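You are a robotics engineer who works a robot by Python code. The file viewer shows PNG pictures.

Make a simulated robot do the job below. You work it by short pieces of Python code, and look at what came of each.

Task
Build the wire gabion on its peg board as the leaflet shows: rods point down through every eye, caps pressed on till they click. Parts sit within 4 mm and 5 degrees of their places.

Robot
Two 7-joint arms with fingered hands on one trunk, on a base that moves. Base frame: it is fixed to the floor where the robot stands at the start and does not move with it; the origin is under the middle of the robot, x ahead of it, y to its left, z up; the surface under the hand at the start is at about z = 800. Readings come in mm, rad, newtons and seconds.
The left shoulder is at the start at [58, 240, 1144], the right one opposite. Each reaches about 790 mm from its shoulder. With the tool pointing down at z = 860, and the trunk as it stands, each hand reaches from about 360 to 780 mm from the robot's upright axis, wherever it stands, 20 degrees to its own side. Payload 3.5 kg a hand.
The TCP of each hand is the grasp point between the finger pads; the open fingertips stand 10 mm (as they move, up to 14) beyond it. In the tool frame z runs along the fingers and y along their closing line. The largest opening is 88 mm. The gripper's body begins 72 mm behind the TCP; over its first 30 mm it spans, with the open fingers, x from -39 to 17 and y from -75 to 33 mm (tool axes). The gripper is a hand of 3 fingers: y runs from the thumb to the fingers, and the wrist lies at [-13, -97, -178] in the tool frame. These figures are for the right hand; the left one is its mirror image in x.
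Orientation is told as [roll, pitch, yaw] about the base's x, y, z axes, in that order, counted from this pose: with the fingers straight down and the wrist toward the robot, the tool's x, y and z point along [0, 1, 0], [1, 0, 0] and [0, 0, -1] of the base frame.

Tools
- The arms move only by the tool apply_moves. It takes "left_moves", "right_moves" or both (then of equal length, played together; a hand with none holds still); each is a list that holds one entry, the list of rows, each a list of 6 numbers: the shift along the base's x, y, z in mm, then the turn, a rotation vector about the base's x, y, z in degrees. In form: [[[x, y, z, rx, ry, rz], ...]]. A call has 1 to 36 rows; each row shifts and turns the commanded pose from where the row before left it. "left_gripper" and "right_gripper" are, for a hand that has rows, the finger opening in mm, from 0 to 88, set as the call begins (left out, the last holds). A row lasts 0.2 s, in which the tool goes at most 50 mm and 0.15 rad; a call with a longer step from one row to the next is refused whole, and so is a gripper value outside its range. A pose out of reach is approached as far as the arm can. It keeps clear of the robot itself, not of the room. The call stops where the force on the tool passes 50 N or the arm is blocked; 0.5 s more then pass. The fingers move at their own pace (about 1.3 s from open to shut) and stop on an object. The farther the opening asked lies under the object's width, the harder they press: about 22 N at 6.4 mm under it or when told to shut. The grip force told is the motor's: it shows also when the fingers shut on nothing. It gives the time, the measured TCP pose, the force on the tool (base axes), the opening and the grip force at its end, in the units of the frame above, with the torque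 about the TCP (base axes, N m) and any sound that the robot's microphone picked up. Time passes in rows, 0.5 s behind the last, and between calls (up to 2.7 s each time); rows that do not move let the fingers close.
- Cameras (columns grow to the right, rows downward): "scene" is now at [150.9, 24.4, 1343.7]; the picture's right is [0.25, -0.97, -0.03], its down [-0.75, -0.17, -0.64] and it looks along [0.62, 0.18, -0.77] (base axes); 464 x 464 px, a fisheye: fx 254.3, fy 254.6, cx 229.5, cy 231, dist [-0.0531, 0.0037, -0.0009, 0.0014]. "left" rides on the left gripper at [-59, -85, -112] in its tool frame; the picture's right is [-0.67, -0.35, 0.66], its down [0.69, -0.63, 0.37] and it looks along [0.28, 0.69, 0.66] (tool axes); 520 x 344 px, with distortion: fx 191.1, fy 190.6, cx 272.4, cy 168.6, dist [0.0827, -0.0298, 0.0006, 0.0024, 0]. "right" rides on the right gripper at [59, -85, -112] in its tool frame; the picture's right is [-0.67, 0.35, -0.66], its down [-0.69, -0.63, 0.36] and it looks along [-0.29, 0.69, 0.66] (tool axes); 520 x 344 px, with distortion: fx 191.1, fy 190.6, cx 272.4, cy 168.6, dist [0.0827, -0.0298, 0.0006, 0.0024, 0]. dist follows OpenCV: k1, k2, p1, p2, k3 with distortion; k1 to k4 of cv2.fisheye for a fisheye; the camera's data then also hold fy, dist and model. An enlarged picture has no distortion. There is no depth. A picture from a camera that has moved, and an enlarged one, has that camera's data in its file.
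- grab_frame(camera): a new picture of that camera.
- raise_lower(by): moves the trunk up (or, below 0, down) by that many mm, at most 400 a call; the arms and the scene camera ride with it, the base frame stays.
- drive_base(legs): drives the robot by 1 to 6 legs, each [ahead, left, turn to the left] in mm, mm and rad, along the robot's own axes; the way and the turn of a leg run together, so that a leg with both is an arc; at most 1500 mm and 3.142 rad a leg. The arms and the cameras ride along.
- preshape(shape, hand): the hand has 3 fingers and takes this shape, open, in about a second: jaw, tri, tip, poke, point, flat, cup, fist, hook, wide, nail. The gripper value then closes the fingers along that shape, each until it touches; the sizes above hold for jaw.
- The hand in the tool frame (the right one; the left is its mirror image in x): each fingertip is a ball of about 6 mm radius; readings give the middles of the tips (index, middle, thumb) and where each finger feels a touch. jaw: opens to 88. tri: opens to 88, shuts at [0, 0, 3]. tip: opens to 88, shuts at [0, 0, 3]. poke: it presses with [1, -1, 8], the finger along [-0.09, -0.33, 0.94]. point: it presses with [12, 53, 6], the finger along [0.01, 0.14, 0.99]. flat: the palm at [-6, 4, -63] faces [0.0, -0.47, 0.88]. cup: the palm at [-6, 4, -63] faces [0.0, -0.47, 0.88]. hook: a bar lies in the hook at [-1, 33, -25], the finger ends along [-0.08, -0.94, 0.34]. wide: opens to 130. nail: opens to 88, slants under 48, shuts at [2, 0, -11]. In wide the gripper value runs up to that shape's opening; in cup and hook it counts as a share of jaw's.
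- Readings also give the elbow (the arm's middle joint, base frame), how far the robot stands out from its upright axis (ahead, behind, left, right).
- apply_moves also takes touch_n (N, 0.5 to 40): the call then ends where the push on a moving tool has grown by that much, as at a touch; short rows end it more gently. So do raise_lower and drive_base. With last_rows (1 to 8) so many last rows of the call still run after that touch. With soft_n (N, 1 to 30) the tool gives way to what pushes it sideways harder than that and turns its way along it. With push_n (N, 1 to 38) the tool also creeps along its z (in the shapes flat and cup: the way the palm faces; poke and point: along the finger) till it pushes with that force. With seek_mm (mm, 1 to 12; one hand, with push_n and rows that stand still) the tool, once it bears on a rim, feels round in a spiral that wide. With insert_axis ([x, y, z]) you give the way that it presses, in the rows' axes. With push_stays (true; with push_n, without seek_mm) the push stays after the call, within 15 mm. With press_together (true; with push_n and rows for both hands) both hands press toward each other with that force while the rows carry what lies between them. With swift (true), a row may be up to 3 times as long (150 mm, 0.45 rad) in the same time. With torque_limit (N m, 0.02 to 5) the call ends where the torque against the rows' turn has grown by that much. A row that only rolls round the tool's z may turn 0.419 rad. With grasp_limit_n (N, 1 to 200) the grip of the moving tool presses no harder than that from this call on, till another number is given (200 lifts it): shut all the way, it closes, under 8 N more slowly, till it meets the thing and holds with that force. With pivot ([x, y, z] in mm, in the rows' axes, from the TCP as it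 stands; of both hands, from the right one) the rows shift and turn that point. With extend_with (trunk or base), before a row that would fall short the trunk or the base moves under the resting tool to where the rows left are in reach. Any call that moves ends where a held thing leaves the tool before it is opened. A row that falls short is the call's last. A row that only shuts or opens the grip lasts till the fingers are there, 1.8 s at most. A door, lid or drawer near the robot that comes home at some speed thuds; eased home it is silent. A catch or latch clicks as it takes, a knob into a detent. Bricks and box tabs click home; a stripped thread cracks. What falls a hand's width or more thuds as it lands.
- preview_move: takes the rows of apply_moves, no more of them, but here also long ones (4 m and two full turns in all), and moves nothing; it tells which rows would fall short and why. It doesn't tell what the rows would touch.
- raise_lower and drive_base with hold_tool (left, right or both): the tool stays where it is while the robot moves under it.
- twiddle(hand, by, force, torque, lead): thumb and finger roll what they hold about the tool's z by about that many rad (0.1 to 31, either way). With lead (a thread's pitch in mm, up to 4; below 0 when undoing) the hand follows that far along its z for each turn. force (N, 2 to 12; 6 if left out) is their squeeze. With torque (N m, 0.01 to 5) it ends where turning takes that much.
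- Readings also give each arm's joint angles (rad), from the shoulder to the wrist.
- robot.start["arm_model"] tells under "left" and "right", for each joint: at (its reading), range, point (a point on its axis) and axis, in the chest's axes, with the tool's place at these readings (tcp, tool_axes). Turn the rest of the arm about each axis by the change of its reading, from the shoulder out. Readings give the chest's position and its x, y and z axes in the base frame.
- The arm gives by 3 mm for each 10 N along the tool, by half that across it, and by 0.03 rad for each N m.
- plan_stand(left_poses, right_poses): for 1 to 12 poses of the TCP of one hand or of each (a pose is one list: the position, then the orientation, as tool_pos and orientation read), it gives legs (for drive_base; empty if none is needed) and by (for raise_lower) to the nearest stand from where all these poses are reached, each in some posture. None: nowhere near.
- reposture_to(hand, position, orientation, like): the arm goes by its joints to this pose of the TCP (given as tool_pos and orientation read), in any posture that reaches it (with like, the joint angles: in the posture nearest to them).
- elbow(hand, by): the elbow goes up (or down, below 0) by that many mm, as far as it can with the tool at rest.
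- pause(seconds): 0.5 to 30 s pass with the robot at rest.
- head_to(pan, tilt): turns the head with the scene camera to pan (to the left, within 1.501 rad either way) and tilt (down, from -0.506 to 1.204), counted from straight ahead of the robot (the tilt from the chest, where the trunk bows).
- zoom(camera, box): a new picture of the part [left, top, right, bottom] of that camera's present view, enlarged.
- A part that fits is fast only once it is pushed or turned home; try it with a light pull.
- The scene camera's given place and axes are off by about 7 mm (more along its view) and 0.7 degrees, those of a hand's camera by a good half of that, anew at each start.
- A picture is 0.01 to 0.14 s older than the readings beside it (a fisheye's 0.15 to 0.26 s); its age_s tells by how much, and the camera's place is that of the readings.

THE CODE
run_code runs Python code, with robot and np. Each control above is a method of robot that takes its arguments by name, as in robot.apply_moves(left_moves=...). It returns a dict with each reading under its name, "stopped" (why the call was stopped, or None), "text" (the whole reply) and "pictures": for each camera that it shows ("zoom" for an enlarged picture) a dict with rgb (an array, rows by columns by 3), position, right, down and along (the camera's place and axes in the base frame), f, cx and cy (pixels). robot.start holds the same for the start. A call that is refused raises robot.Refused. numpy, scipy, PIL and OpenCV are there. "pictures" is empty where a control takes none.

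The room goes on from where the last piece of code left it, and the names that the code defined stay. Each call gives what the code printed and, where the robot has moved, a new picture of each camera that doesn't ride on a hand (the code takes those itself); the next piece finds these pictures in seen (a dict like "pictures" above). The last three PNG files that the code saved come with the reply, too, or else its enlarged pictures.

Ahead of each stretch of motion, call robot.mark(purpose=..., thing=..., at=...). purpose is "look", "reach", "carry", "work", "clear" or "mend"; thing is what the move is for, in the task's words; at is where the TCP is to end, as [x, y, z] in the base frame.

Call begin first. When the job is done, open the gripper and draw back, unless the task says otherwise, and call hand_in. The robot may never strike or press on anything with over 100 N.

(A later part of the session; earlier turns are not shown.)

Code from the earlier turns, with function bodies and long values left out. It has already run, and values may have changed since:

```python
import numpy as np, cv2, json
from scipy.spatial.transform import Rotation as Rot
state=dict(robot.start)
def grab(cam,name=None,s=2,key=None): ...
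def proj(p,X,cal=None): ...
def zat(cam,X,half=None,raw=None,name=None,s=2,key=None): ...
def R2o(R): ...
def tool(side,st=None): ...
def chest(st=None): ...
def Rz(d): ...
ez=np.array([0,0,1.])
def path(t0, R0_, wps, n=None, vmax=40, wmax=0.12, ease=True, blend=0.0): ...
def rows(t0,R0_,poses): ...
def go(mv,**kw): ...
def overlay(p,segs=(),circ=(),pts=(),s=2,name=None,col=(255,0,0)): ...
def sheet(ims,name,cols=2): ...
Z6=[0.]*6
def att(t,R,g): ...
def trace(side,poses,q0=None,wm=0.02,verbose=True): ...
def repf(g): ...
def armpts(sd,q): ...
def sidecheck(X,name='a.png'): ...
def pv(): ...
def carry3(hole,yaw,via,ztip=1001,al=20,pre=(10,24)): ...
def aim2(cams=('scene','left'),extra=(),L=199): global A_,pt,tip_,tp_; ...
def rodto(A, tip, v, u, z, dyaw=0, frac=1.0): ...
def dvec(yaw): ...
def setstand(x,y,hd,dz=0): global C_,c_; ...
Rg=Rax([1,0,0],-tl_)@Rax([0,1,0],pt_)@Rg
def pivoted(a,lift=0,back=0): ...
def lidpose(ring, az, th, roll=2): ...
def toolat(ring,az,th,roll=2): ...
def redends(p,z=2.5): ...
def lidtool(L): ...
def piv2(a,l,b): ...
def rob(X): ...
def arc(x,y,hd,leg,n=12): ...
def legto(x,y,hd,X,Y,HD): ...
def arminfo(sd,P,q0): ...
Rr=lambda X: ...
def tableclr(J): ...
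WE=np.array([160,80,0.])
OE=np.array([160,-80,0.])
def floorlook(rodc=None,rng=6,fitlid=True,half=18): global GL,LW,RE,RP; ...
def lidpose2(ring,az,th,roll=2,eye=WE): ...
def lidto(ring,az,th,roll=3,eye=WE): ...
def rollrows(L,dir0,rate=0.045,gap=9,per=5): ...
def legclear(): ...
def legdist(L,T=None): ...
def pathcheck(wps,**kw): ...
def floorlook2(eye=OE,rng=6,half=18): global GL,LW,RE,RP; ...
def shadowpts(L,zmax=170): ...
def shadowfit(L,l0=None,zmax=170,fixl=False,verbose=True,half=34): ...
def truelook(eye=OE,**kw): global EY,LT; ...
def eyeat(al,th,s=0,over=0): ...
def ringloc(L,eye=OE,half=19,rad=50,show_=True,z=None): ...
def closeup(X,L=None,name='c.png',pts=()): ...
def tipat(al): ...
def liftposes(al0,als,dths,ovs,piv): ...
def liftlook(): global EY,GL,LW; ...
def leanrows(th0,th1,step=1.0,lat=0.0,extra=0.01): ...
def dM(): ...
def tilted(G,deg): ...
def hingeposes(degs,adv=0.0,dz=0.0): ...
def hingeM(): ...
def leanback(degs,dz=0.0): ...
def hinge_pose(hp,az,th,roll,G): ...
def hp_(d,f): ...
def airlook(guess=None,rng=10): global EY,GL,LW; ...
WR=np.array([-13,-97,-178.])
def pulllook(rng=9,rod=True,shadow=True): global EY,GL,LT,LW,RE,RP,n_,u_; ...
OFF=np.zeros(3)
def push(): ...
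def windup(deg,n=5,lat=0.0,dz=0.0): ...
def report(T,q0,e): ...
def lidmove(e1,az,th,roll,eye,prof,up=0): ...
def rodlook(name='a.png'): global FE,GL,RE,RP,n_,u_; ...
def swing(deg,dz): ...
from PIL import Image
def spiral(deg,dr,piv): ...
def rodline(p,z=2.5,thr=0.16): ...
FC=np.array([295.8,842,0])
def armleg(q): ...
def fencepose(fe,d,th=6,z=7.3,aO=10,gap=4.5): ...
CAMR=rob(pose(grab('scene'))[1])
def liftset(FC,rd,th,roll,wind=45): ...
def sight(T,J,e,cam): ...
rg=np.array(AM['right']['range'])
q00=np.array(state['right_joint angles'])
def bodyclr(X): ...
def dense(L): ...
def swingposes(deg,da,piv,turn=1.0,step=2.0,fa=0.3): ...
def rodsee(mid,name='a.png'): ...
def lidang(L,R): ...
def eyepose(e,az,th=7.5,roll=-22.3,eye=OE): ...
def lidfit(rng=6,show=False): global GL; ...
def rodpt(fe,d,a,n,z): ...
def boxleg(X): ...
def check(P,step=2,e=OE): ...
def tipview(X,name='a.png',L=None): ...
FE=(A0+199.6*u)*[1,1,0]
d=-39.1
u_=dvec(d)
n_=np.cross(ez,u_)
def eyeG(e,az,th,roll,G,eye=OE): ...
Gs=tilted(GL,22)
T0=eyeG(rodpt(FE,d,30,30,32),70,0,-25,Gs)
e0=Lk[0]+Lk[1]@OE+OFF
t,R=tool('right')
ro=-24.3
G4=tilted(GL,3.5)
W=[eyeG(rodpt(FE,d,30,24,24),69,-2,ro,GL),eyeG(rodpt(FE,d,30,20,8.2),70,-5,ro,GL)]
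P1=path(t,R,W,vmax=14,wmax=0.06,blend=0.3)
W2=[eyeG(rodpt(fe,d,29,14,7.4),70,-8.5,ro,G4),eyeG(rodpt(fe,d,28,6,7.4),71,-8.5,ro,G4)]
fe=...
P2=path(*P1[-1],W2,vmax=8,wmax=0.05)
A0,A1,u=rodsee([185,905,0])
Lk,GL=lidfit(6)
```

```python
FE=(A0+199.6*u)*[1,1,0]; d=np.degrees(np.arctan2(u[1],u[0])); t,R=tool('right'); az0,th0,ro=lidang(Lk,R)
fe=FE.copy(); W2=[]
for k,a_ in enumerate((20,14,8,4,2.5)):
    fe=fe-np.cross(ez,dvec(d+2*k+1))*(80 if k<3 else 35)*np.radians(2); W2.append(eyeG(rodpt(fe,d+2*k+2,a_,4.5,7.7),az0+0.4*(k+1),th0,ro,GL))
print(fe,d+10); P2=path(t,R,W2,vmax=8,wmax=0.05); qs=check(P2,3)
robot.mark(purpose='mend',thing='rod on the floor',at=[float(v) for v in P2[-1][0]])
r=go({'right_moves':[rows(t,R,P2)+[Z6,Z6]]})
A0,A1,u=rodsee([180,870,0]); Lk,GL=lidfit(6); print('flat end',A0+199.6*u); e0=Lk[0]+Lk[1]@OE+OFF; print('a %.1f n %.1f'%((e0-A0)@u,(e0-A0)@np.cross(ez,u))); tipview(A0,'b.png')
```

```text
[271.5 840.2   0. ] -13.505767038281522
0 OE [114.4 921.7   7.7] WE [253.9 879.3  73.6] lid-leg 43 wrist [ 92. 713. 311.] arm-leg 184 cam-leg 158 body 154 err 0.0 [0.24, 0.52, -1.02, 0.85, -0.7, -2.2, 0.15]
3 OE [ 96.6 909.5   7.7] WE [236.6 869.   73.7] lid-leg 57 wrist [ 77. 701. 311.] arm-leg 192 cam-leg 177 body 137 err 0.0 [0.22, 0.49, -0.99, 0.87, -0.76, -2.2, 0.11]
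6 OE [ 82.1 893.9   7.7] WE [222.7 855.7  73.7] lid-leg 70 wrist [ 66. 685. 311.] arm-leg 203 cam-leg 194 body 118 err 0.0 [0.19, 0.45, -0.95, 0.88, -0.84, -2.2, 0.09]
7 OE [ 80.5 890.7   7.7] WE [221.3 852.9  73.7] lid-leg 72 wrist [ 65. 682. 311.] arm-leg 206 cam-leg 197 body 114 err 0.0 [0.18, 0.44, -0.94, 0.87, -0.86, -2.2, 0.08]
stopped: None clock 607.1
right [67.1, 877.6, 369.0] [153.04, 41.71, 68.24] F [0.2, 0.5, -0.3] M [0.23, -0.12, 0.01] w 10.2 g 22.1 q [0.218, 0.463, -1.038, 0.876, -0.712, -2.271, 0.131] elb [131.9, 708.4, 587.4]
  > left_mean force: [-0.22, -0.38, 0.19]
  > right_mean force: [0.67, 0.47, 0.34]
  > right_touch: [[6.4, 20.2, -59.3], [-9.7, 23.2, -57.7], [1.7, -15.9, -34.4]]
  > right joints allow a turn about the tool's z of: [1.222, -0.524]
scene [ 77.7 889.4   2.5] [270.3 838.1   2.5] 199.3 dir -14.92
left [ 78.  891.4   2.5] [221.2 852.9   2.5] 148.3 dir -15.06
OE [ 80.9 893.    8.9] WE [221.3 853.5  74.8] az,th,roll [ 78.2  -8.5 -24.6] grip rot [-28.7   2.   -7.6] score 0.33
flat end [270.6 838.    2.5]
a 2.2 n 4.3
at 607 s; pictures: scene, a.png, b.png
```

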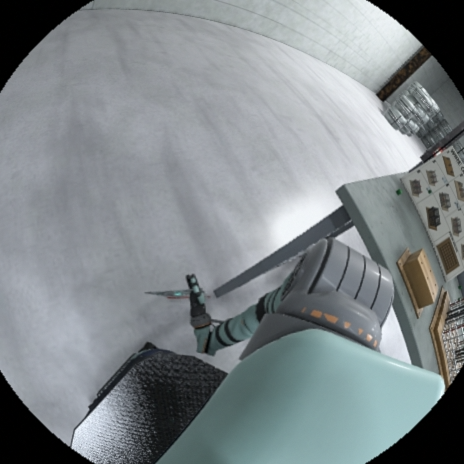

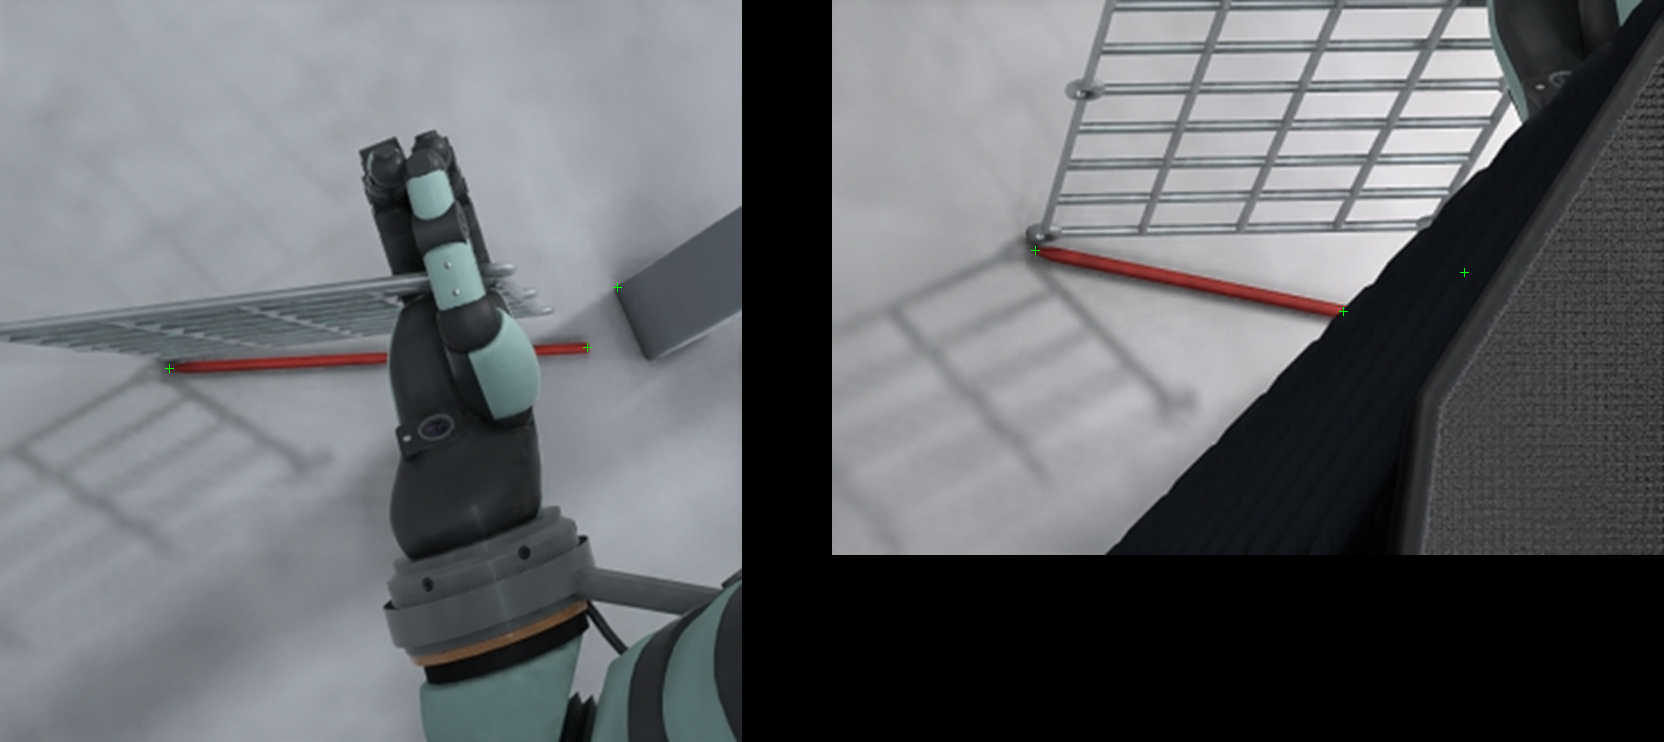

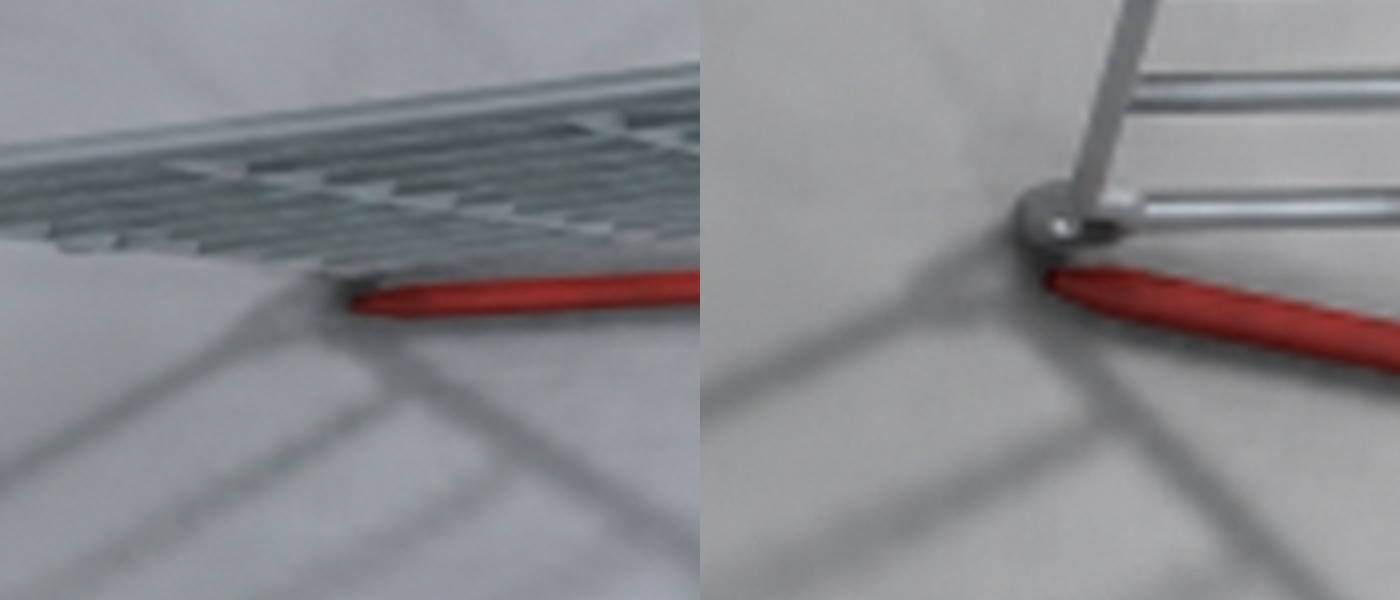

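```python
FE=np.array([270.5,838.0,0]); d=-14.92; t,R=tool('right'); az0,th0,ro=lidang(Lk,R)
W2=[eyeG(rodpt(FE,d+21*f_,1.8,4.3,8.6),az0+24*f_,th0,ro+3*f_,GL) for f_ in np.arange(1,8)/7]
P2=path(t,R,W2,vmax=8,wmax=0.05); qs=check(P2,3); print(rob(P2[-1][0]+P2[-1][1]@WR))
pv_=robot.preview_move(right_moves=[rows(t,R,P2)]); print(pv_['text'])
```

```text
0 OE [ 79.8 889.7   8.8] WE [221.1 853.1  74.3] lid-leg 72 wrist [ 68. 679. 311.] arm-leg 201 cam-leg 195 body 110 err 0.0 [0.21, 0.46, -1.03, 0.87, -0.75, -2.26, 0.13]
3 OE [ 74.8 869.2   8.6] WE [220.5 850.3  71.9] lid-leg 73 wrist [ 94. 659. 310.] arm-leg 206 cam-leg 185 body 79 err 0.0 [0.17, 0.44, -1.02, 0.8, -0.89, -2.25, 0.21]
6 OE [ 72.6 847.6   8.6] WE [220.5 847.4  69.6] lid-leg 73 wrist [123. 642. 310.] arm-leg 213 cam-leg 175 body 44 err 0.0 [0.13, 0.42, -0.99, 0.7, -1.03, -2.27, 0.32]
9 OE [ 72.7 825.1   8.6] WE [220.3 844.6  67.2] lid-leg 73 wrist [155. 629. 309.] arm-leg 226 cam-leg 163 body 9 err 0.1 [0.11, 0.38, -0.94, 0.54, -1.15, -2.33, 0.49]
10 OE [ 73.  821.3   8.6] WE [220.2 844.1  66.8] lid-leg 74 wrist [160. 627. 309.] arm-leg 229 cam-leg 162 body 7 err 0.1 [0.11, 0.36, -0.91, 0.5, -1.18, -2.35, 0.53]
[  10.5 -332.1  308.6]
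every row is in reach
right fingertips at the last pose, as now bent (base frame): [[88.0, 811.0, 366.0], [77.0, 805.0, 362.0], [86.0, 803.0, 368.0]]
at 607 s; pictures: scene
```

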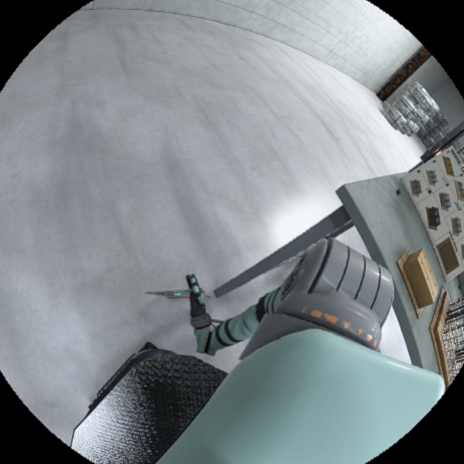

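```python
W2=[eyeG(rodpt(FE,d+20*f_,1.8,4.3,8.5),az0+9*f_,th0+1*f_,ro+10*f_,GL) for f_ in np.arange(1,8)/7]
P2=path(t,R,W2,vmax=8,wmax=0.05); qs=check(P2,3); L=att(*P2[-1],GL); print(rob(P2[-1][0]+P2[-1][1]@WR),rob(L[0]+L[1]@[-160,-80,0]))
pv_=robot.preview_move(right_moves=[rows(t,R,P2)]); print(pv_['text'])
if qs[-1][3]>0.45 and bodyclr(rob(dense(L)))>25 and 'every row' in pv_['text']:
    robot.mark(purpose='mend',thing='rod on the floor',at=[float(v) for v in P2[-1][0]])
    r=go({'right_moves':[rows(t,R,P2)+[Z6,Z6]]})
    A0,A1,u=rodsee([180,835,0]); Lk,GL=lidfit(6); print('flat end',A0+199.6*u); e0=Lk[0]+Lk[1]@OE+OFF; print('a %.1f n %.1f'%((e0-A0)@u,(e0-A0)@np.cross(ez,u))); tipview(A0,'b.png')
```

```text
0 OE [ 79.9 890.2   8.8] WE [221.1 851.8  73.5] lid-leg 72 wrist [ 67. 680. 311.] arm-leg 201 cam-leg 195 body 112 err 0.0 [0.21, 0.46, -1.02, 0.87, -0.74, -2.26, 0.14]
3 OE [ 75.4 873.1   8.5] WE [220.9 841.1  66.8] lid-leg 73 wrist [ 86. 662. 310.] arm-leg 209 cam-leg 187 body 93 err 0.0 [0.16, 0.43, -0.97, 0.82, -0.85, -2.25, 0.23]
6 OE [ 73.1 856.1   8.5] WE [222.3 830.7  60.4] lid-leg 73 wrist [106. 645. 308.] arm-leg 220 cam-leg 180 body 73 err 0.0 [0.12, 0.39, -0.9, 0.74, -0.95, -2.25, 0.35]
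9 OE [ 72.3 839.    8.5] WE [224.6 820.3  53.9] lid-leg 71 wrist [128. 630. 307.] arm-leg 232 cam-leg 174 body 55 err 0.1 [0.1, 0.35, -0.83, 0.62, -1.04, -2.27, 0.5]
12 OE [ 72.7 824.7   8.5] WE [227.1 811.8  48.4] lid-leg 70 wrist [146. 619. 305.] arm-leg 247 cam-leg 170 body 46 err 0.1 [0.1, 0.29, -0.73, 0.46, -1.11, -2.32, 0.68]
[  10.4 -315.8  304.3] [ 236.5 -265.1  315. ]
every row is in reach
right fingertips at the last pose, as now bent (base frame): [[128.0, 815.0, 362.0], [115.0, 812.0, 360.0], [124.0, 808.0, 365.0]]
stopped: None clock 610.2
right [122.6, 808.5, 366.2] [166.73, 43.26, 88.18] F [0.3, -0.2, 0.5] M [0.1, -0.05, -0.04] w 10.6 g 21.7 q [0.131, 0.314, -0.923, 0.449, -0.866, -2.416, 0.745] elb [113.0, 663.6, 585.6]
  > left_mean force: [0.09, 0.15, 0.09]
  > right_mean force: [0.12, 0.19, 0.15]
  > right_touch: [[6.8, 20.7, -59.2], [-8.6, 23.0, -58.3], [2.3, -15.7, -33.1]]
  > right joints allow a turn about the tool's z of: [0.349, -0.349]
scene [245.5 816.9   2.5] [257.7 814.    2.5] 12.6 dir -13.47
left [ 68.3 817.5   2.5] [140.4 817.2   2.5] 72.1 dir -0.18
OE [ 68.4 820.1   8.5] WE [223.3 811.   47.7] az,th,roll [ 88.4  -6.8 -14.3] grip rot [-29.4   1.   -6.8] score 0.37
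flat end [439.6 770.4   2.5]
a -172.9 n -38.2
at 610 s; pictures: scene, a.png, b.png
```

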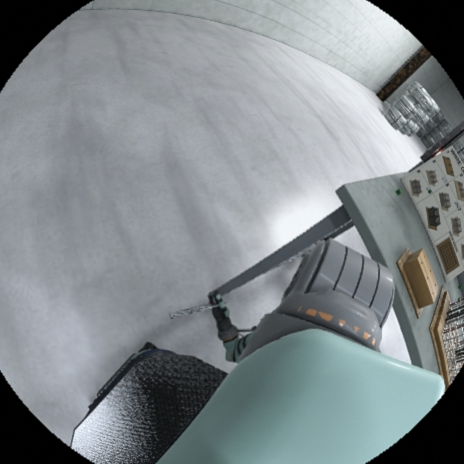

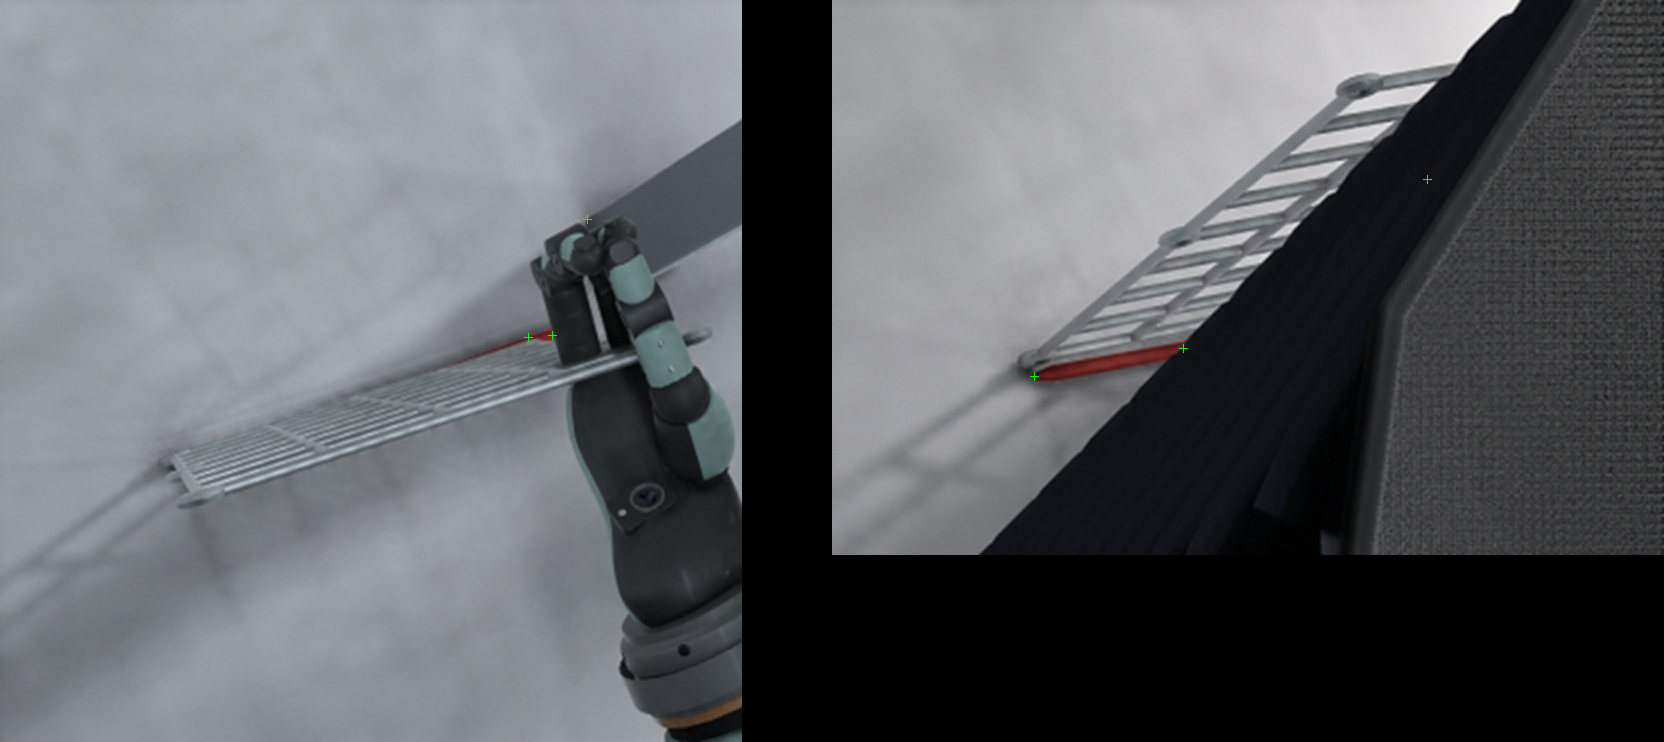

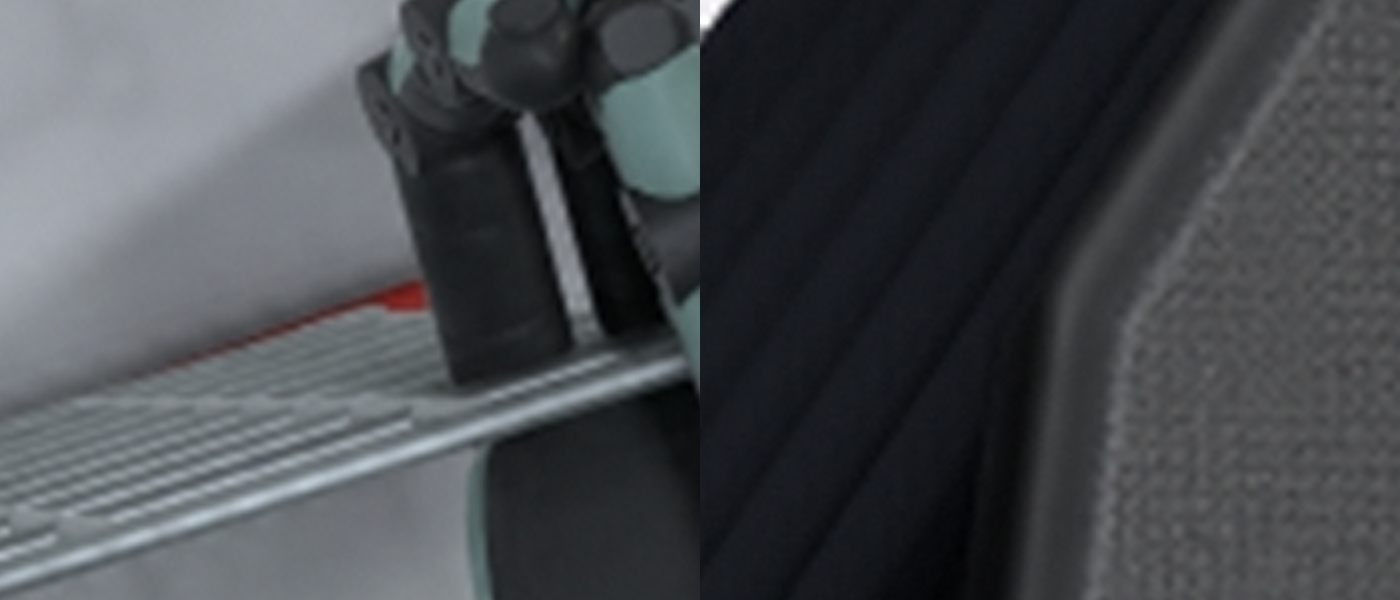

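```python
t,R=tool('right'); L0=att(t,R,GL); w0=L0[0]+L0[1]@WE+OFF; az0,th0,ro0=lidang(L0,R)
W=[(t+[0,3,22],R),eyeG([200,806,52],110,5,-6,GL,WE),eyeG([185,802,38],145,18,6,GL,WE),eyeG([184,796,24],183,27,15,GL,WE)]
P1=path(t,R,W,vmax=28,wmax=0.11,blend=0.8); qs=check(P1,2)
pv_=robot.preview_move(right_moves=[rows(t,R,P1)]); print(pv_['text'])
```

```text
0 OE [ 68.5 822.   21.2] WE [223.3 813.   60.4] lid-leg 73 wrist [145. 619. 317.] arm-leg 219 cam-leg 171 body 48 err 0.1 [0.07, 0.41, -0.94, 0.68, -0.9, -2.38, 0.6]
2 OE [ 56.4 794.8  29.2] WE [212.2 812.4  61.1] lid-leg 84 wrist [174. 633. 337.] arm-leg 180 cam-leg 137 body 45 err 0.0 [0.04, 0.56, -1.05, 0.85, -1.01, -2.25, 0.52]
4 OE [ 50.5 759.8  33.1] WE [201.8 807.7  53.5] lid-leg 95 wrist [208. 657. 349.] arm-leg 151 cam-leg 96 body 45 err 0.0 [0.07, 0.67, -1.14, 0.87, -1.13, -2.13, 0.57]
6 OE [ 53.5 726.6  36.4] WE [193.6 803.2  47.2] lid-leg 104 wrist [231. 688. 356.] arm-leg 126 cam-leg 62 body 44 err 0.0 [0.13, 0.75, -1.25, 0.87, -1.24, -2.02, 0.6]
8 OE [ 64.5 698.9  41.7] WE [187.8 801.   42.1] lid-leg 111 wrist [246. 728. 360.] arm-leg 105 cam-leg 49 body 43 err 0.0 [0.21, 0.82, -1.36, 0.86, -1.37, -1.92, 0.66]
10 OE [ 83.  678.1  50.8] WE [185.  800.8  38.6] lid-leg 114 wrist [256. 773. 362.] arm-leg 65 cam-leg 55 body 50 err 0.1 [0.3, 0.86, -1.46, 0.8, -1.5, -1.86, 0.77]
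12 OE [110.1 656.3  53.8] WE [186.5 795.5  34.2] lid-leg 114 wrist [251. 805. 360.] arm-leg 50 cam-leg 85 body 52 err 0.0 [0.39, 0.87, -1.57, 0.75, -1.64, -1.8, 0.81]
14 OE [139.2 641.6  55.8] WE [187.2 792.   29.5] lid-leg 115 wrist [235. 834. 356.] arm-leg 62 cam-leg 124 body 49 err 0.0 [0.49, 0.87, -1.68, 0.74, -1.78, -1.71, 0.82]
16 OE [166.9 639.4  59.7] WE [185.1 794.5  25.1] lid-leg 117 wrist [209. 864. 349.] arm-leg 85 cam-leg 167 body 48 err 0.0 [0.59, 0.84, -1.79, 0.7, -1.93, -1.65, 0.86]
17 OE [173.3 640.7  60.9] WE [184. 796.  24.] lid-leg 118 wrist [201. 871. 347.] arm-leg 93 cam-leg 179 body 48 err 0.0 [0.62, 0.83, -1.82, 0.69, -1.97, -1.63, 0.87]
every row is in reach
right fingertips at the last pose, as now bent (base frame): [[3.0, 858.0, 292.0], [5.0, 846.0, 297.0], [7.0, 858.0, 299.0]]
at 610 s; pictures: scene
```

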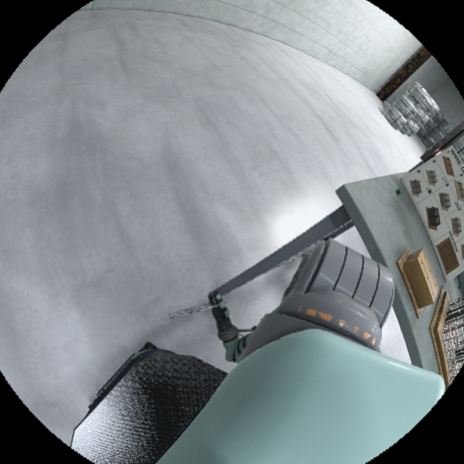

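```python
W=[(t+[0,5,22],R),eyeG([175,840,54],105,7,-5,GL,WE),eyeG([135,850,44],140,22,5,GL,WE),eyeG([135,825,36],170,29,12,GL,WE),eyeG([180,798,22],184,30,15,GL,WE)]
P1=path(t,R,W,vmax=28,wmax=0.11,blend=0.8); qs=check(P1,2)
pv_=robot.preview_move(right_moves=[rows(t,R,P1)]); print(pv_['text'])
check([P1[-1],eyeG([180,800,7.5],184,30,15,GL,WE),eyeG([180,832,7.5],184,30,15,GL,WE),eyeG([58,838,7.5],181,26,15,GL,WE),eyeG([90,838,7.5],181,26,15,GL,WE)],1);
```

```text
0 OE [ 68.3 823.4  20.9] WE [223.2 814.4  60.1] lid-leg 73 wrist [145. 620. 317.] arm-leg 218 cam-leg 170 body 48 err 0.1 [0.07, 0.41, -0.94, 0.68, -0.9, -2.38, 0.6]
2 OE [ 44.2 813.8  30.5] WE [200.7 827.7  60.5] lid-leg 94 wrist [160. 656. 341.] arm-leg 162 cam-leg 127 body 57 err 0.0 [0.08, 0.62, -1.08, 0.95, -0.98, -2.18, 0.44]
4 OE [ 21.8 797.2  38.2] WE [175.9 837.2  54. ] lid-leg 118 wrist [179. 701. 356.] arm-leg 120 cam-leg 85 body 60 err 0.0 [0.15, 0.78, -1.19, 1.06, -1.05, -1.99, 0.43]
6 OE [ 15.9 771.4  40.7] WE [160.5 839.5  49.4] lid-leg 134 wrist [187. 740. 365.] arm-leg 100 cam-leg 83 body 44 err 0.0 [0.24, 0.87, -1.32, 1.1, -1.16, -1.83, 0.42]
8 OE [ 17.5 748.2  45.8] WE [147.2 841.9  46. ] lid-leg 147 wrist [189. 781. 370.] arm-leg 99 cam-leg 98 body 31 err 0.0 [0.36, 0.94, -1.44, 1.1, -1.28, -1.68, 0.44]
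10 OE [ 26.3 731.1  54.8] WE [136.7 846.4  44.1] lid-leg 158 wrist [187. 828. 372.] arm-leg 110 cam-leg 134 body 27 err 0.1 [0.49, 0.97, -1.56, 1.07, -1.42, -1.56, 0.53]
12 OE [ 50.  704.   58.6] WE [136.4 837.5  41.2] lid-leg 159 wrist [179. 852. 370.] arm-leg 115 cam-leg 166 body 23 err 0.0 [0.58, 0.97, -1.66, 1.04, -1.58, -1.48, 0.58]
14 OE [ 77.3 681.2  62.4] WE [136.3 827.9  37.9] lid-leg 161 wrist [165. 871. 366.] arm-leg 130 cam-leg 199 body 11 err 0.0 [0.67, 0.95, -1.77, 1.0, -1.73, -1.41, 0.63]
16 OE [121.7 660.6  62.4] WE [152.5 814.4  30.9] lid-leg 146 wrist [164. 879. 357.] arm-leg 131 cam-leg 211 body 17 err 0.1 [0.7, 0.9, -1.84, 0.91, -1.88, -1.42, 0.72]
18 OE [170.1 642.4  57.9] WE [180. 798.  22.] lid-leg 121 wrist [179. 872. 346.] arm-leg 115 cam-leg 199 body 31 err 0.1 [0.67, 0.83, -1.88, 0.77, -1.98, -1.49, 0.79]
every row is in reach
right fingertips at the last pose, as now bent (base frame): [[-15.0, 856.0, 280.0], [-14.0, 844.0, 286.0], [-12.0, 855.0, 287.0]]
0 OE [170.1 642.4  57.9] WE [180. 798.  22.] lid-leg 121 wrist [184. 878. 325.] arm-leg 111 cam-leg 199 body 31 err 4.3 [0.57, 0.49, -1.84, 0.03, -1.8, -1.99, 1.26]
1 OE [170.1 644.4  43.4] WE [180.  800.    7.5] lid-leg 121 wrist [181. 877. 324.] arm-leg 114 cam-leg 200 body 27 err 1.6 [0.57, 0.48, -1.84, 0.03, -1.84, -1.91, 1.22]
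2 OE [170.1 676.4  43.4] WE [180.  832.    7.5] lid-leg 117 wrist [179. 907. 331.] arm-leg 123 cam-leg 214 body 41 err 0.1 [0.65, 0.62, -1.87, 0.26, -1.89, -1.76, 1.13]
3 OE [ 42.5 683.2  44.7] WE [ 58.  838.    7.5] lid-leg 239 wrist [ 84. 913. 330.] arm-leg 215 cam-leg 303 body 0 err 0.1 [0.82, 0.71, -1.89, 0.71, -1.91, -1.43, 0.87]
4 OE [ 74.5 683.2  44.7] WE [ 90.  838.    7.5] lid-leg 207 wrist [116. 913. 331.] arm-leg 186 cam-leg 273 body 0 err 0.1 [0.77, 0.72, -1.87, 0.64, -1.92, -1.52, 0.93]
at 610 s; pictures: scene
```

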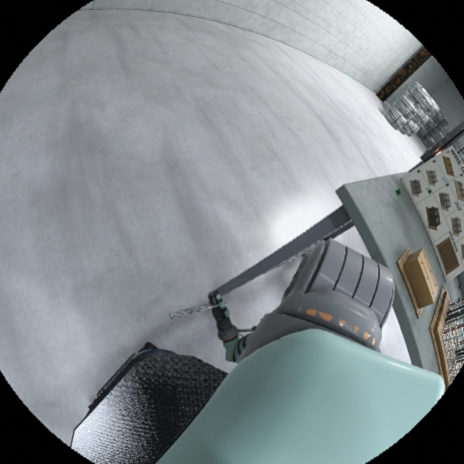

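```python
x0,y0,hd0=state['robot x, y, heading']; Wr=lambda p: np.array([x0,y0,0])+Rz(np.degrees(hd0))@np.array(p,float)
box=lambda z,a=220,b=230: np.array([Wr([sx*a,sy*b,z]) for sx,sy in((1,1),(1,-1),(-1,-1),(-1,1),(1,1))])
dn=lambda B_: np.vstack([np.linspace(B_[i],B_[i+1],20) for i in range(len(B_)-1)])
p=zat('scene',Wr([200,-150,150]),half=75); pl=grab('left')
def dots(p,Xs,cols,s):
    im=overlay(p,s=s)
    for X,c in zip(Xs,cols):
        for q in proj(p,X):
            if np.all(np.abs(q)<2000): cv2.circle(im,(int((q[0]+.5)*s),int((q[1]+.5)*s)),2,c,-1)
    return im
Xs=[dn(box(z)) for z in(0,150,300)]; cols=[(255,0,0),(0,255,0),(0,0,255)]
sheet([dots(p,Xs,cols,2),dots(pl,Xs,cols,2)],'a.png')
print(robot.start['text'][:1500] if 'text' in robot.start else '')
```

```text
clock: 0.0
left_tool_pos: [416.9, 375.8, 1143.1]
left_orientation: [0.001, 0.0, 0.0]
left_ft_force: [0.4, -0.4, 1.2]
left_wrist_torque: [-0.02, 0.04, -0.07]
left_grip_width: 87.5
left_grasp_force: 0.1
left_shape: jaw
left_fingertips: [[-5.9, 48.9, 1.5], [8.9, 50.1, 3.3], [-0.8, -50.4, 0.6]]
left_joint angles: [0.297, 1.719, 0.407, 2.079, 2.126, -1.742, 1.18]
left_elbow: [103.0, 534.5, 1205.0]
right_tool_pos: [341.1, 32.9, 1160.7]
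right_orientation: [0.0, 0.001, 0.0]
right_ft_force: [-0.2, -0.8, 0.2]
right_wrist_torque: [0.0, -0.01, 0.04]
right_grip_width: 87.5
right_grasp_force: 0.0
right_shape: jaw
right_fingertips: [[5.5, 48.3, 2.6], [-9.4, 50.0, 3.0], [0.6, -50.1, 1.3]]
right_joint angles: [2.316, 0.712, -1.265, 2.091, -2.166, 2.0, -1.909]
right_elbow: [304.1, -263.3, 1362.8]
trunk travel left (down, up): [-225.0, 230.0]
robot x, y, heading: [1.7, 1.9, 0.0]
stands out: [481.0, 230.0, 604.0, 322.0]
chest position: [13.2, 2.6, 1147.4]
chest axes: [[0.9899, -0.0002, -0.1421], [0.0, 1.0, -0.0016], [0.1421, 0.0015, 0.9899]]
head pan, tilt: [0.251, 0.733]
at 610 s; pictures: none, as the robot has not moved
```

```python
sheet([dots(p,Xs,cols,2),dots(pl,Xs,cols,2)],'base1.png')
```

```text
at 610 s; pictures: none, as the robot has not moved
```

```python
import os
Image.fromarray(dots(p,Xs,cols,2)).save('b.png'); Image.fromarray(dots(pl,Xs,cols,2)).save('c.png'); print(os.getcwd(),[ (f_,os.path.getsize(f_)) for f_ in ('a.png','base1.png','b.png','c.png')])
```

```text
/workdir/runs/start0 [('a.png', 1549173), ('base1.png', 1549173), ('b.png', 852094), ('c.png', 663013)]
at 610 s; pictures: b.png, c.png
```

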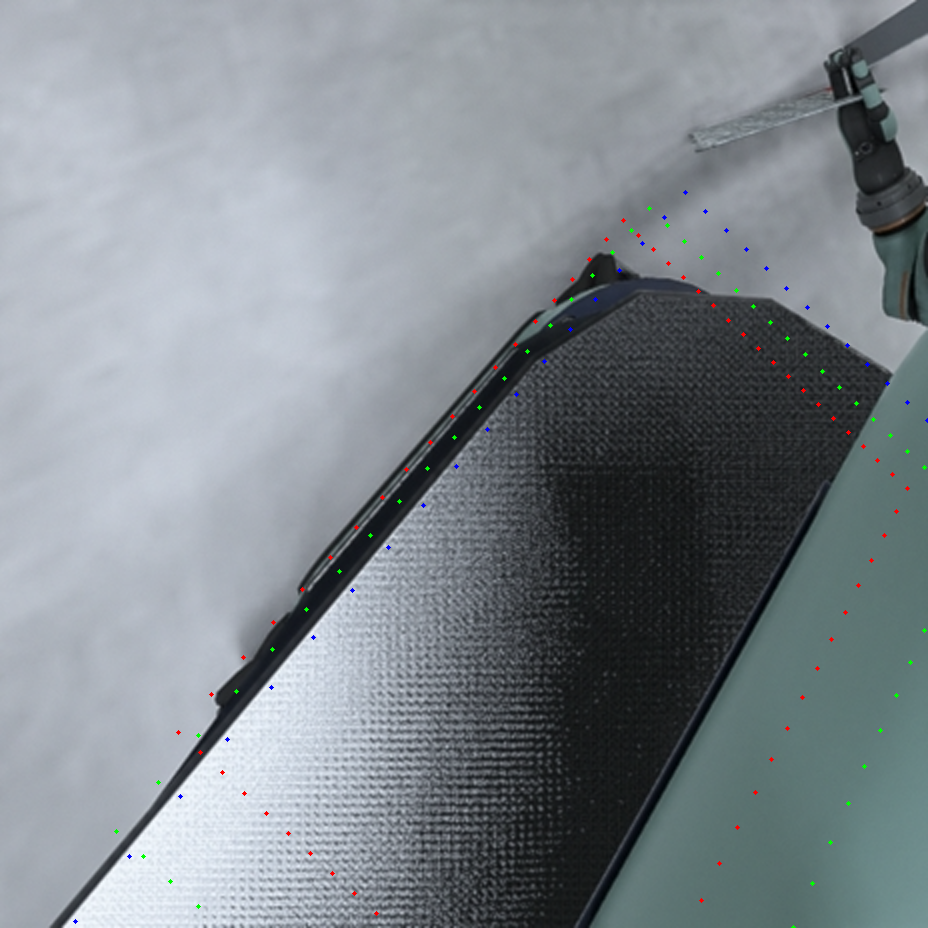

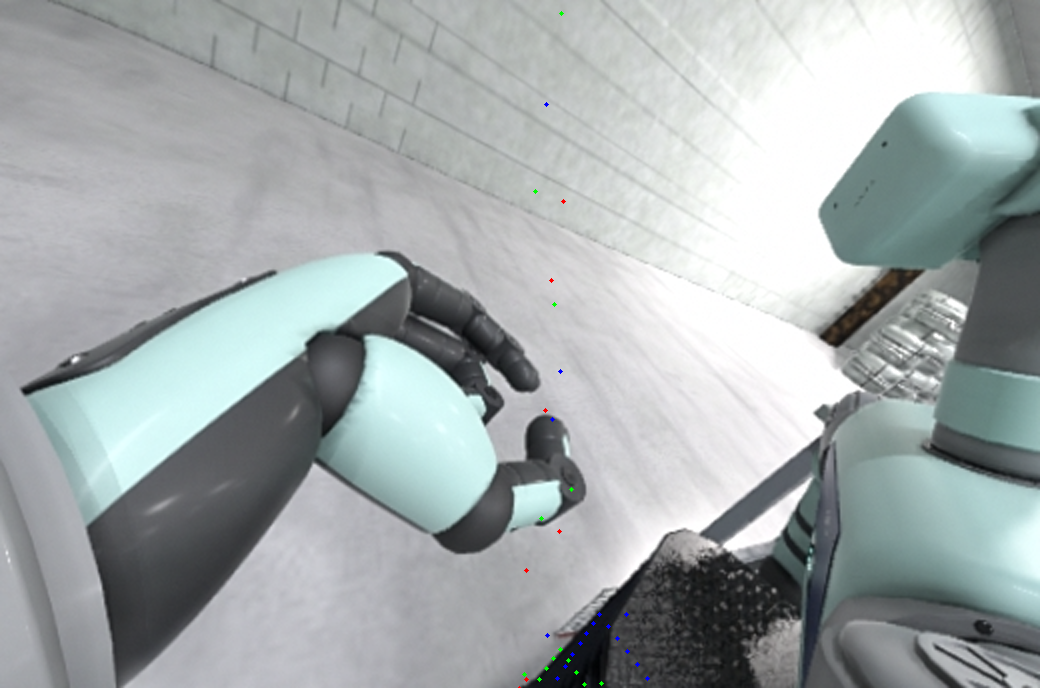

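```python
def bodyclr(X):
    lo=np.hypot(np.maximum(np.abs(X[:,0])-215,0),np.maximum(np.abs(X[:,1])-210,0)); lo=np.hypot(lo,np.maximum(X[:,2]-300,0))
    hi=np.hypot(np.maximum(np.abs(X[:,0])-245,0),np.maximum(np.abs(X[:,1])-150,0)); return min(lo.min(),hi.min())
G27=tilted(GL,2.5); G0=GL; GL=G27
def taskposes(th,roll):
    S=[(eyeG([180,800,7.5],183,27,10,GL,WE),np.array([180,800,7.5])),(eyeG([180,832,7.5],183,27,10,GL,WE),np.array([180,832,7.5])),(eyeG([60,839,7.5],181,th,roll,GL,WE),np.array([60,839,7.5]))]
    return S+liftset(FC,1,th,roll)
qL=np.array([0.62, 0.83, -1.82, 0.69, -1.97, -1.63, 0.87]); res=[]
for th,roll in((22,14),):
  S=taskposes(th,roll); D=[dense(att(*T,GL)) for T,e in S]
  for hd in(70,85,100,120,135):
    for x in(-200,-160,-120,-80,-40,0):
      for y in(420,460,500,560,620,700,780):
        b=min(bodyclr((X-[x,y,0])@Rz(hd)) for X in D)
        if b<15: continue
        setstand(x,y,hd); shp=np.array([x,y,0])+Rz(hd)@[156,-240,869]; wr=max(np.linalg.norm(T[0]+T[1]@WR-shp) for T,e in S)
        res.append((wr,b,hd,x,y))
res.sort(); 
for wr,b,hd,x,y in res[:14]:
    setstand(x,y,hd); cam=np.array([x,y,0])+Rz(hd)@CAMR; o=[]
    for T,e in S:
        q=trace('right',[T,T],q0=qL,verbose=False)[-1]; J,tt,_=armpts('right',q); o.append((q[3],np.minimum(q-rg[:,0],rg[:,1]-q).min(),boxleg(np.linspace(J[3],J[5],12)),tableclr(J),sight(T,J,e,cam)))
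    dd=(cam-S[3][1]); dd/=np.linalg.norm(dd); print(hd,x,y,'wr %.0f body %.0f'%(wr,b),'q4,m,armleg,table,sight',np.array(o).min(0).round(2).tolist(),'view %.0f'%np.degrees(np.arcsin(dd@att(*S[3][0],GL)[1][:,2])))
c_,C_=chest(); GL=G0; print(rob(armpts('right',q00)[0][1]))
```

```text
135 -40 420 wr 585 body 20 q4,m,armleg,table,sight [0.61, 0.57, 93.47, 99.0, 28.05] view 6
120 -120 420 wr 596 body 29 q4,m,armleg,table,sight [0.41, 0.38, 93.47, 66.0, 19.43] view 5
120 -160 460 wr 597 body 25 q4,m,armleg,table,sight [0.33, 0.29, 93.47, 96.0, 11.42] view 3
135 -80 420 wr 598 body 41 q4,m,armleg,table,sight [0.26, 0.22, 93.47, 120.0, 29.23] view 4
135 -120 460 wr 602 body 41 q4,m,armleg,table,sight [0.22, 0.18, 93.47, 149.0, 22.56] view 2
120 -200 500 wr 603 body 39 q4,m,armleg,table,sight [0.22, 0.18, 93.47, 129.0, 7.69] view 2
100 -200 460 wr 604 body 21 q4,m,armleg,table,sight [0.28, 0.24, 75.69, 46.0, 5.08] view 7
120 -160 420 wr 609 body 50 q4,m,armleg,table,sight [0.21, 0.17, 93.47, 98.0, 21.31] view 3
135 -160 500 wr 612 body 41 q4,m,armleg,table,sight [0.2, 0.17, 93.48, 174.0, 18.5] view -0
120 -200 460 wr 613 body 59 q4,m,armleg,table,sight [0.21, 0.17, 93.47, 126.0, 15.87] view 2
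135 -120 420 wr 613 body 69 q4,m,armleg,table,sight [0.2, 0.17, 93.47, 143.0, 31.87] view 2
100 -160 420 wr 615 body 30 q4,m,armleg,table,sight [0.21, 0.18, 59.58, 35.0, 16.19] view 9
135 -160 460 wr 620 body 69 q4,m,armleg,table,sight [0.2, 0.17, 93.48, 168.0, 27.2] view -0
85 -160 460 wr 621 body 15 q4,m,armleg,table,sight [0.21, 0.17, 25.45, 22.0, 9.8] view 13
[ 169.6 -238.5  864. ]
at 610 s; pictures: none, as the robot has not moved
```

```python
qc=np.array(state['right_joint angles']); res=[]
for eye,rolls in((OE,(-15,-25,-35)),(WE,(6,12))):
  for az in range(45,200,15):
    for th in(4,12,20,28):
      for roll in rolls:
        o=[]; ok=True
        for e in([176,800,7.5],[176,834,7.5]):
            T=eyeG(e,az,th,roll,GL,eye); L=att(*T,GL); w_=T[0]+T[1]@WR
            o.append((600-np.linalg.norm(w_-armpts('right',qc)[0][1]),boxleg(w_)-60,boxleg(T[0]+T[1]@[59,-85,-112])-35,boxleg(dense(L))-5,boxleg(T[0]+T[1]@[0,0,10])-25,bodyclr(rob(dense(L)))))
        o=np.array(o).min(0); res.append((o.min(),'OE' if eye is OE else 'WE',az,th,roll,o.round(0).tolist()))
res.sort(reverse=True)
for r_ in res[:25]: print(r_)
J=armpts('right',qc)[0]; print(np.linalg.norm(J[5]-J[1]),qc[3])
```

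```text
(np.float64(61.591767839181344), 'OE', 45, 4, -35, [75.0, 196.0, 139.0, 62.0, 111.0, 208.0])
(np.float64(58.207696403837964), 'OE', 45, 4, -25, [72.0, 172.0, 114.0, 58.0, 59.0, 213.0])
(np.float64(53.61674071312103), 'OE', 195, 28, -25, [65.0, 71.0, 191.0, 112.0, 297.0, 54.0])
(np.float64(50.0874013911572), 'OE', 195, 28, -35, [71.0, 61.0, 179.0, 112.0, 294.0, 50.0])
(np.float64(48.258084957506966), 'OE', 135, 28, -25, [58.0, 48.0, 111.0, 62.0, 260.0, 61.0])
(np.float64(44.17928719723466), 'OE', 195, 28, -15, [44.0, 82.0, 204.0, 112.0, 305.0, 58.0])
(np.float64(42.52508513782563), 'OE', 120, 28, -35, [78.0, 95.0, 132.0, 43.0, 273.0, 69.0])
(np.float64(40.16511269999057), 'OE', 45, 12, -35, [83.0, 156.0, 96.0, 40.0, 96.0, 221.0])
(np.float64(37.207598582756304), 'OE', 180, 28, -15, [37.0, 63.0, 180.0, 112.0, 298.0, 52.0])
(np.float64(36.1888627977527), 'OE', 60, 4, -35, [74.0, 183.0, 128.0, 36.0, 134.0, 177.0])
(np.float64(34.58338954686995), 'OE', 60, 4, -25, [65.0, 153.0, 93.0, 35.0, 75.0, 183.0])
(np.float64(33.65448582209942), 'OE', 180, 28, -25, [63.0, 65.0, 176.0, 112.0, 302.0, 34.0])
(np.float64(31.989633234611972), 'OE', 150, 28, -25, [59.0, 54.0, 136.0, 89.0, 281.0, 32.0])
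(np.float64(31.515965322388602), 'OE', 120, 20, -35, [75.0, 78.0, 103.0, 32.0, 244.0, 43.0])
(np.float64(31.400992227211013), 'WE', 60, 12, 6, [37.0, 114.0, 47.0, 48.0, 31.0, 164.0])
(np.float64(31.3811674642335), 'OE', 165, 28, -15, [31.0, 42.0, 153.0, 104.0, 281.0, 57.0])
(np.float64(31.111208279940797), 'WE', 45, 4, 6, [31.0, 173.0, 117.0, 73.0, 38.0, 199.0])
(np.float64(30.110620271634488), 'OE', 120, 28, -25, [57.0, 44.0, 84.0, 30.0, 235.0, 110.0])
(np.float64(29.629857834229234), 'OE', 45, 12, -25, [81.0, 126.0, 61.0, 30.0, 33.0, 221.0])
(np.float64(27.363098755515907), 'OE', 150, 12, -35, [41.0, 27.0, 73.0, 82.0, 233.0, 32.0])
(np.float64(26.23477947013842), 'OE', 165, 28, -25, [61.0, 60.0, 158.0, 110.0, 297.0, 26.0])
(np.float64(25.716807408180983), 'OE', 135, 12, -35, [51.0, 53.0, 75.0, 54.0, 229.0, 26.0])
(np.float64(25.57581983129228), 'OE', 165, 20, -35, [59.0, 34.0, 123.0, 111.0, 272.0, 26.0])
(np.float64(23.76184212226144), 'WE', 195, 28, 6, [24.0, 54.0, 165.0, 111.0, 288.0, 36.0])
(np.float64(23.244245899353245), 'WE', 60, 4, 6, [23.0, 153.0, 91.0, 70.0, 49.0, 162.0])
585.1050546114487 0.449
at 610 s; pictures: none, as the robot has not moved
```

```python
t,R=tool('right'); L0=att(t,R,GL); e0=L0[0]+L0[1]@OE+OFF
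W=[(t+[0,5,22],R),eyeG([95,835,36],112,10,-20,GL),eyeG([135,822,36],145,24,-22,GL),eyeG([170,800,28],178,27,-20,GL),eyeG([178,797,18],190,27,-19,GL)]
P1=path(t,R,W,vmax=28,wmax=0.11,blend=0.8); qs=check(P1,2)
pv_=robot.preview_move(right_moves=[rows(t,R,P1)]); print(pv_['text'])
P2=path(*P1[-1],[eyeG([178,800,7.8],190,27,-19,GL),eyeG([178,832,7.8],190,27,-19,GL)],vmax=8); check(P1+P2,40);
```

```text
0 OE [ 68.2 823.4  21. ] WE [223.1 814.4  60.2] lid-leg 73 wrist [145. 620. 317.] arm-leg 222 cam-leg 170 body 61 err 0.0 [0.08, 0.4, -0.94, 0.65, -0.9, -2.38, 0.61]
2 OE [ 72.5 825.   27.9] WE [224.7 841.5  74.6] lid-leg 69 wrist [159. 661. 345.] arm-leg 156 cam-leg 128 body 74 err 0.0 [0.1, 0.64, -1.12, 0.97, -0.97, -2.17, 0.31]
4 OE [ 84.4 829.3  30.9] WE [228.1 876.3  83.3] lid-leg 67 wrist [174. 717. 369.] arm-leg 104 cam-leg 97 body 90 err 0.0 [0.2, 0.85, -1.28, 1.14, -1.03, -1.95, 0.13]
6 OE [ 99.7 828.8  34.5] WE [229.  905.1  89.9] lid-leg 80 wrist [184. 764. 386.] arm-leg 88 cam-leg 100 body 93 err 0.0 [0.31, 0.98, -1.41, 1.22, -1.12, -1.76, 0.04]
8 OE [113.2 819.4  32.9] WE [221.7 922.   90.4] lid-leg 97 wrist [185. 790. 392.] arm-leg 93 cam-leg 120 body 71 err 0.0 [0.42, 1.03, -1.54, 1.24, -1.25, -1.63, -0.02]
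10 OE [127.  818.3  34.1] WE [209.9 942.9  90.7] lid-leg 119 wrist [180. 822. 398.] arm-leg 103 cam-leg 152 body 54 err 0.0 [0.53, 1.06, -1.65, 1.25, -1.39, -1.48, -0.05]
12 OE [142.7 816.7  35. ] WE [196.6 957.3  89.1] lid-leg 130 wrist [176. 844. 400.] arm-leg 115 cam-leg 178 body 36 err 0.0 [0.62, 1.08, -1.75, 1.24, -1.55, -1.37, -0.05]
14 OE [158.8 807.   32.1] WE [181.2 956.6  84.3] lid-leg 130 wrist [180. 847. 397.] arm-leg 115 cam-leg 187 body 34 err 0.0 [0.66, 1.06, -1.82, 1.21, -1.72, -1.34, -0.05]
16 OE [168.7 801.2  28.9] WE [158.6 952.9  78.5] lid-leg 132 wrist [175. 850. 394.] arm-leg 119 cam-leg 202 body 39 err 0.0 [0.71, 1.04, -1.9, 1.19, -1.89, -1.29, -0.05]
18 OE [176.6 797.8  20.7] WE [134.7 944.8  67.7] lid-leg 125 wrist [171. 853. 385.] arm-leg 124 cam-leg 214 body 51 err 0.0 [0.74, 0.99, -1.96, 1.13, -2.06, -1.27, -0.04]
19 OE [178. 797.  18.] WE [128.4 941.9  64.4] lid-leg 124 wrist [169. 853. 382.] arm-leg 125 cam-leg 217 body 55 err 0.0 [0.75, 0.98, -1.97, 1.12, -2.11, -1.26, -0.03]
every row is in reach
right fingertips at the last pose, as now bent (base frame): [[-17.0, 794.0, 318.0], [-11.0, 783.0, 317.0], [-13.0, 792.0, 324.0]]
0 OE [ 68.2 823.4  21. ] WE [223.1 814.4  60.2] lid-leg 73 wrist [145. 620. 317.] arm-leg 222 cam-leg 170 body 61 err 0.0 [0.08, 0.4, -0.94, 0.65, -0.9, -2.38, 0.61]
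26 OE [178.  832.    7.8] WE [128.4 976.9  54.2] lid-leg 120 wrist [169. 888. 371.] arm-leg 128 cam-leg 225 body 73 err 0.0 [0.75, 0.94, -1.92, 0.96, -2.15, -1.34, 0.13]
at 610 s; pictures: scene
```

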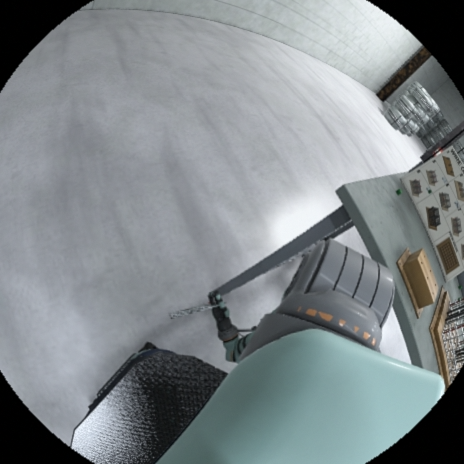

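```python
W=[(t+[0,5,22],R),eyeG([90,835,36],112,10,-20,GL),eyeG([130,822,38],145,24,-22,GL),eyeG([168,800,32],178,28,-20,GL),eyeG([180,797,24],190,28,-19,GL)]
P1=path(t,R,W,vmax=28,wmax=0.11,blend=0.8)
robot.mark(purpose='mend',thing='rod on the floor',at=[float(v) for v in P1[-1][0]])
r=go({'right_moves':[rows(t,R,P1)+[Z6,Z6]]})
GL=tilted(GL,2); Lk,GL=lidfit(7); A0,A1,u=rodsee([170,815,0]); print('flat end',A0+199.6*u)
```

```text
stopped: None clock 615.0
right [-17.0, 789.0, 324.1] [147.48, 77.52, 173.21] F [0.6, 0.0, 0.0] M [-0.08, 0.33, 0.03] w 7.2 g 21.3 q [0.859, 0.955, -2.19, 1.169, -1.899, -1.306, -0.117] elb [130.5, 911.3, 666.0]
  > left_mean force: [-0.36, 0.29, 0.05]
  > right_mean force: [0.01, -0.29, -0.1]
  > right_touch: [[8.1, 19.5, -60.1], [-8.8, 23.0, -58.7], [2.0, -13.1, -31.2]]
  > right joints allow a turn about the tool's z of: [1.396, -1.047]
OE [171.4 799.9  19.8] WE [121.6 944.9  65.5] az,th,roll [191.6  23.3 -18.1] grip rot [-24.5   0.7  -7.4] score 0.07
scene [ 87.  798.6   2.5] [269.4 813.2   2.5] 183.0 dir 4.56
left [ 67.6 799.3   2.5] [102.8 803.    2.5] 35.4 dir 6.13
flat end [286.  814.5   2.5]
at 615 s; pictures: scene, a.png
```

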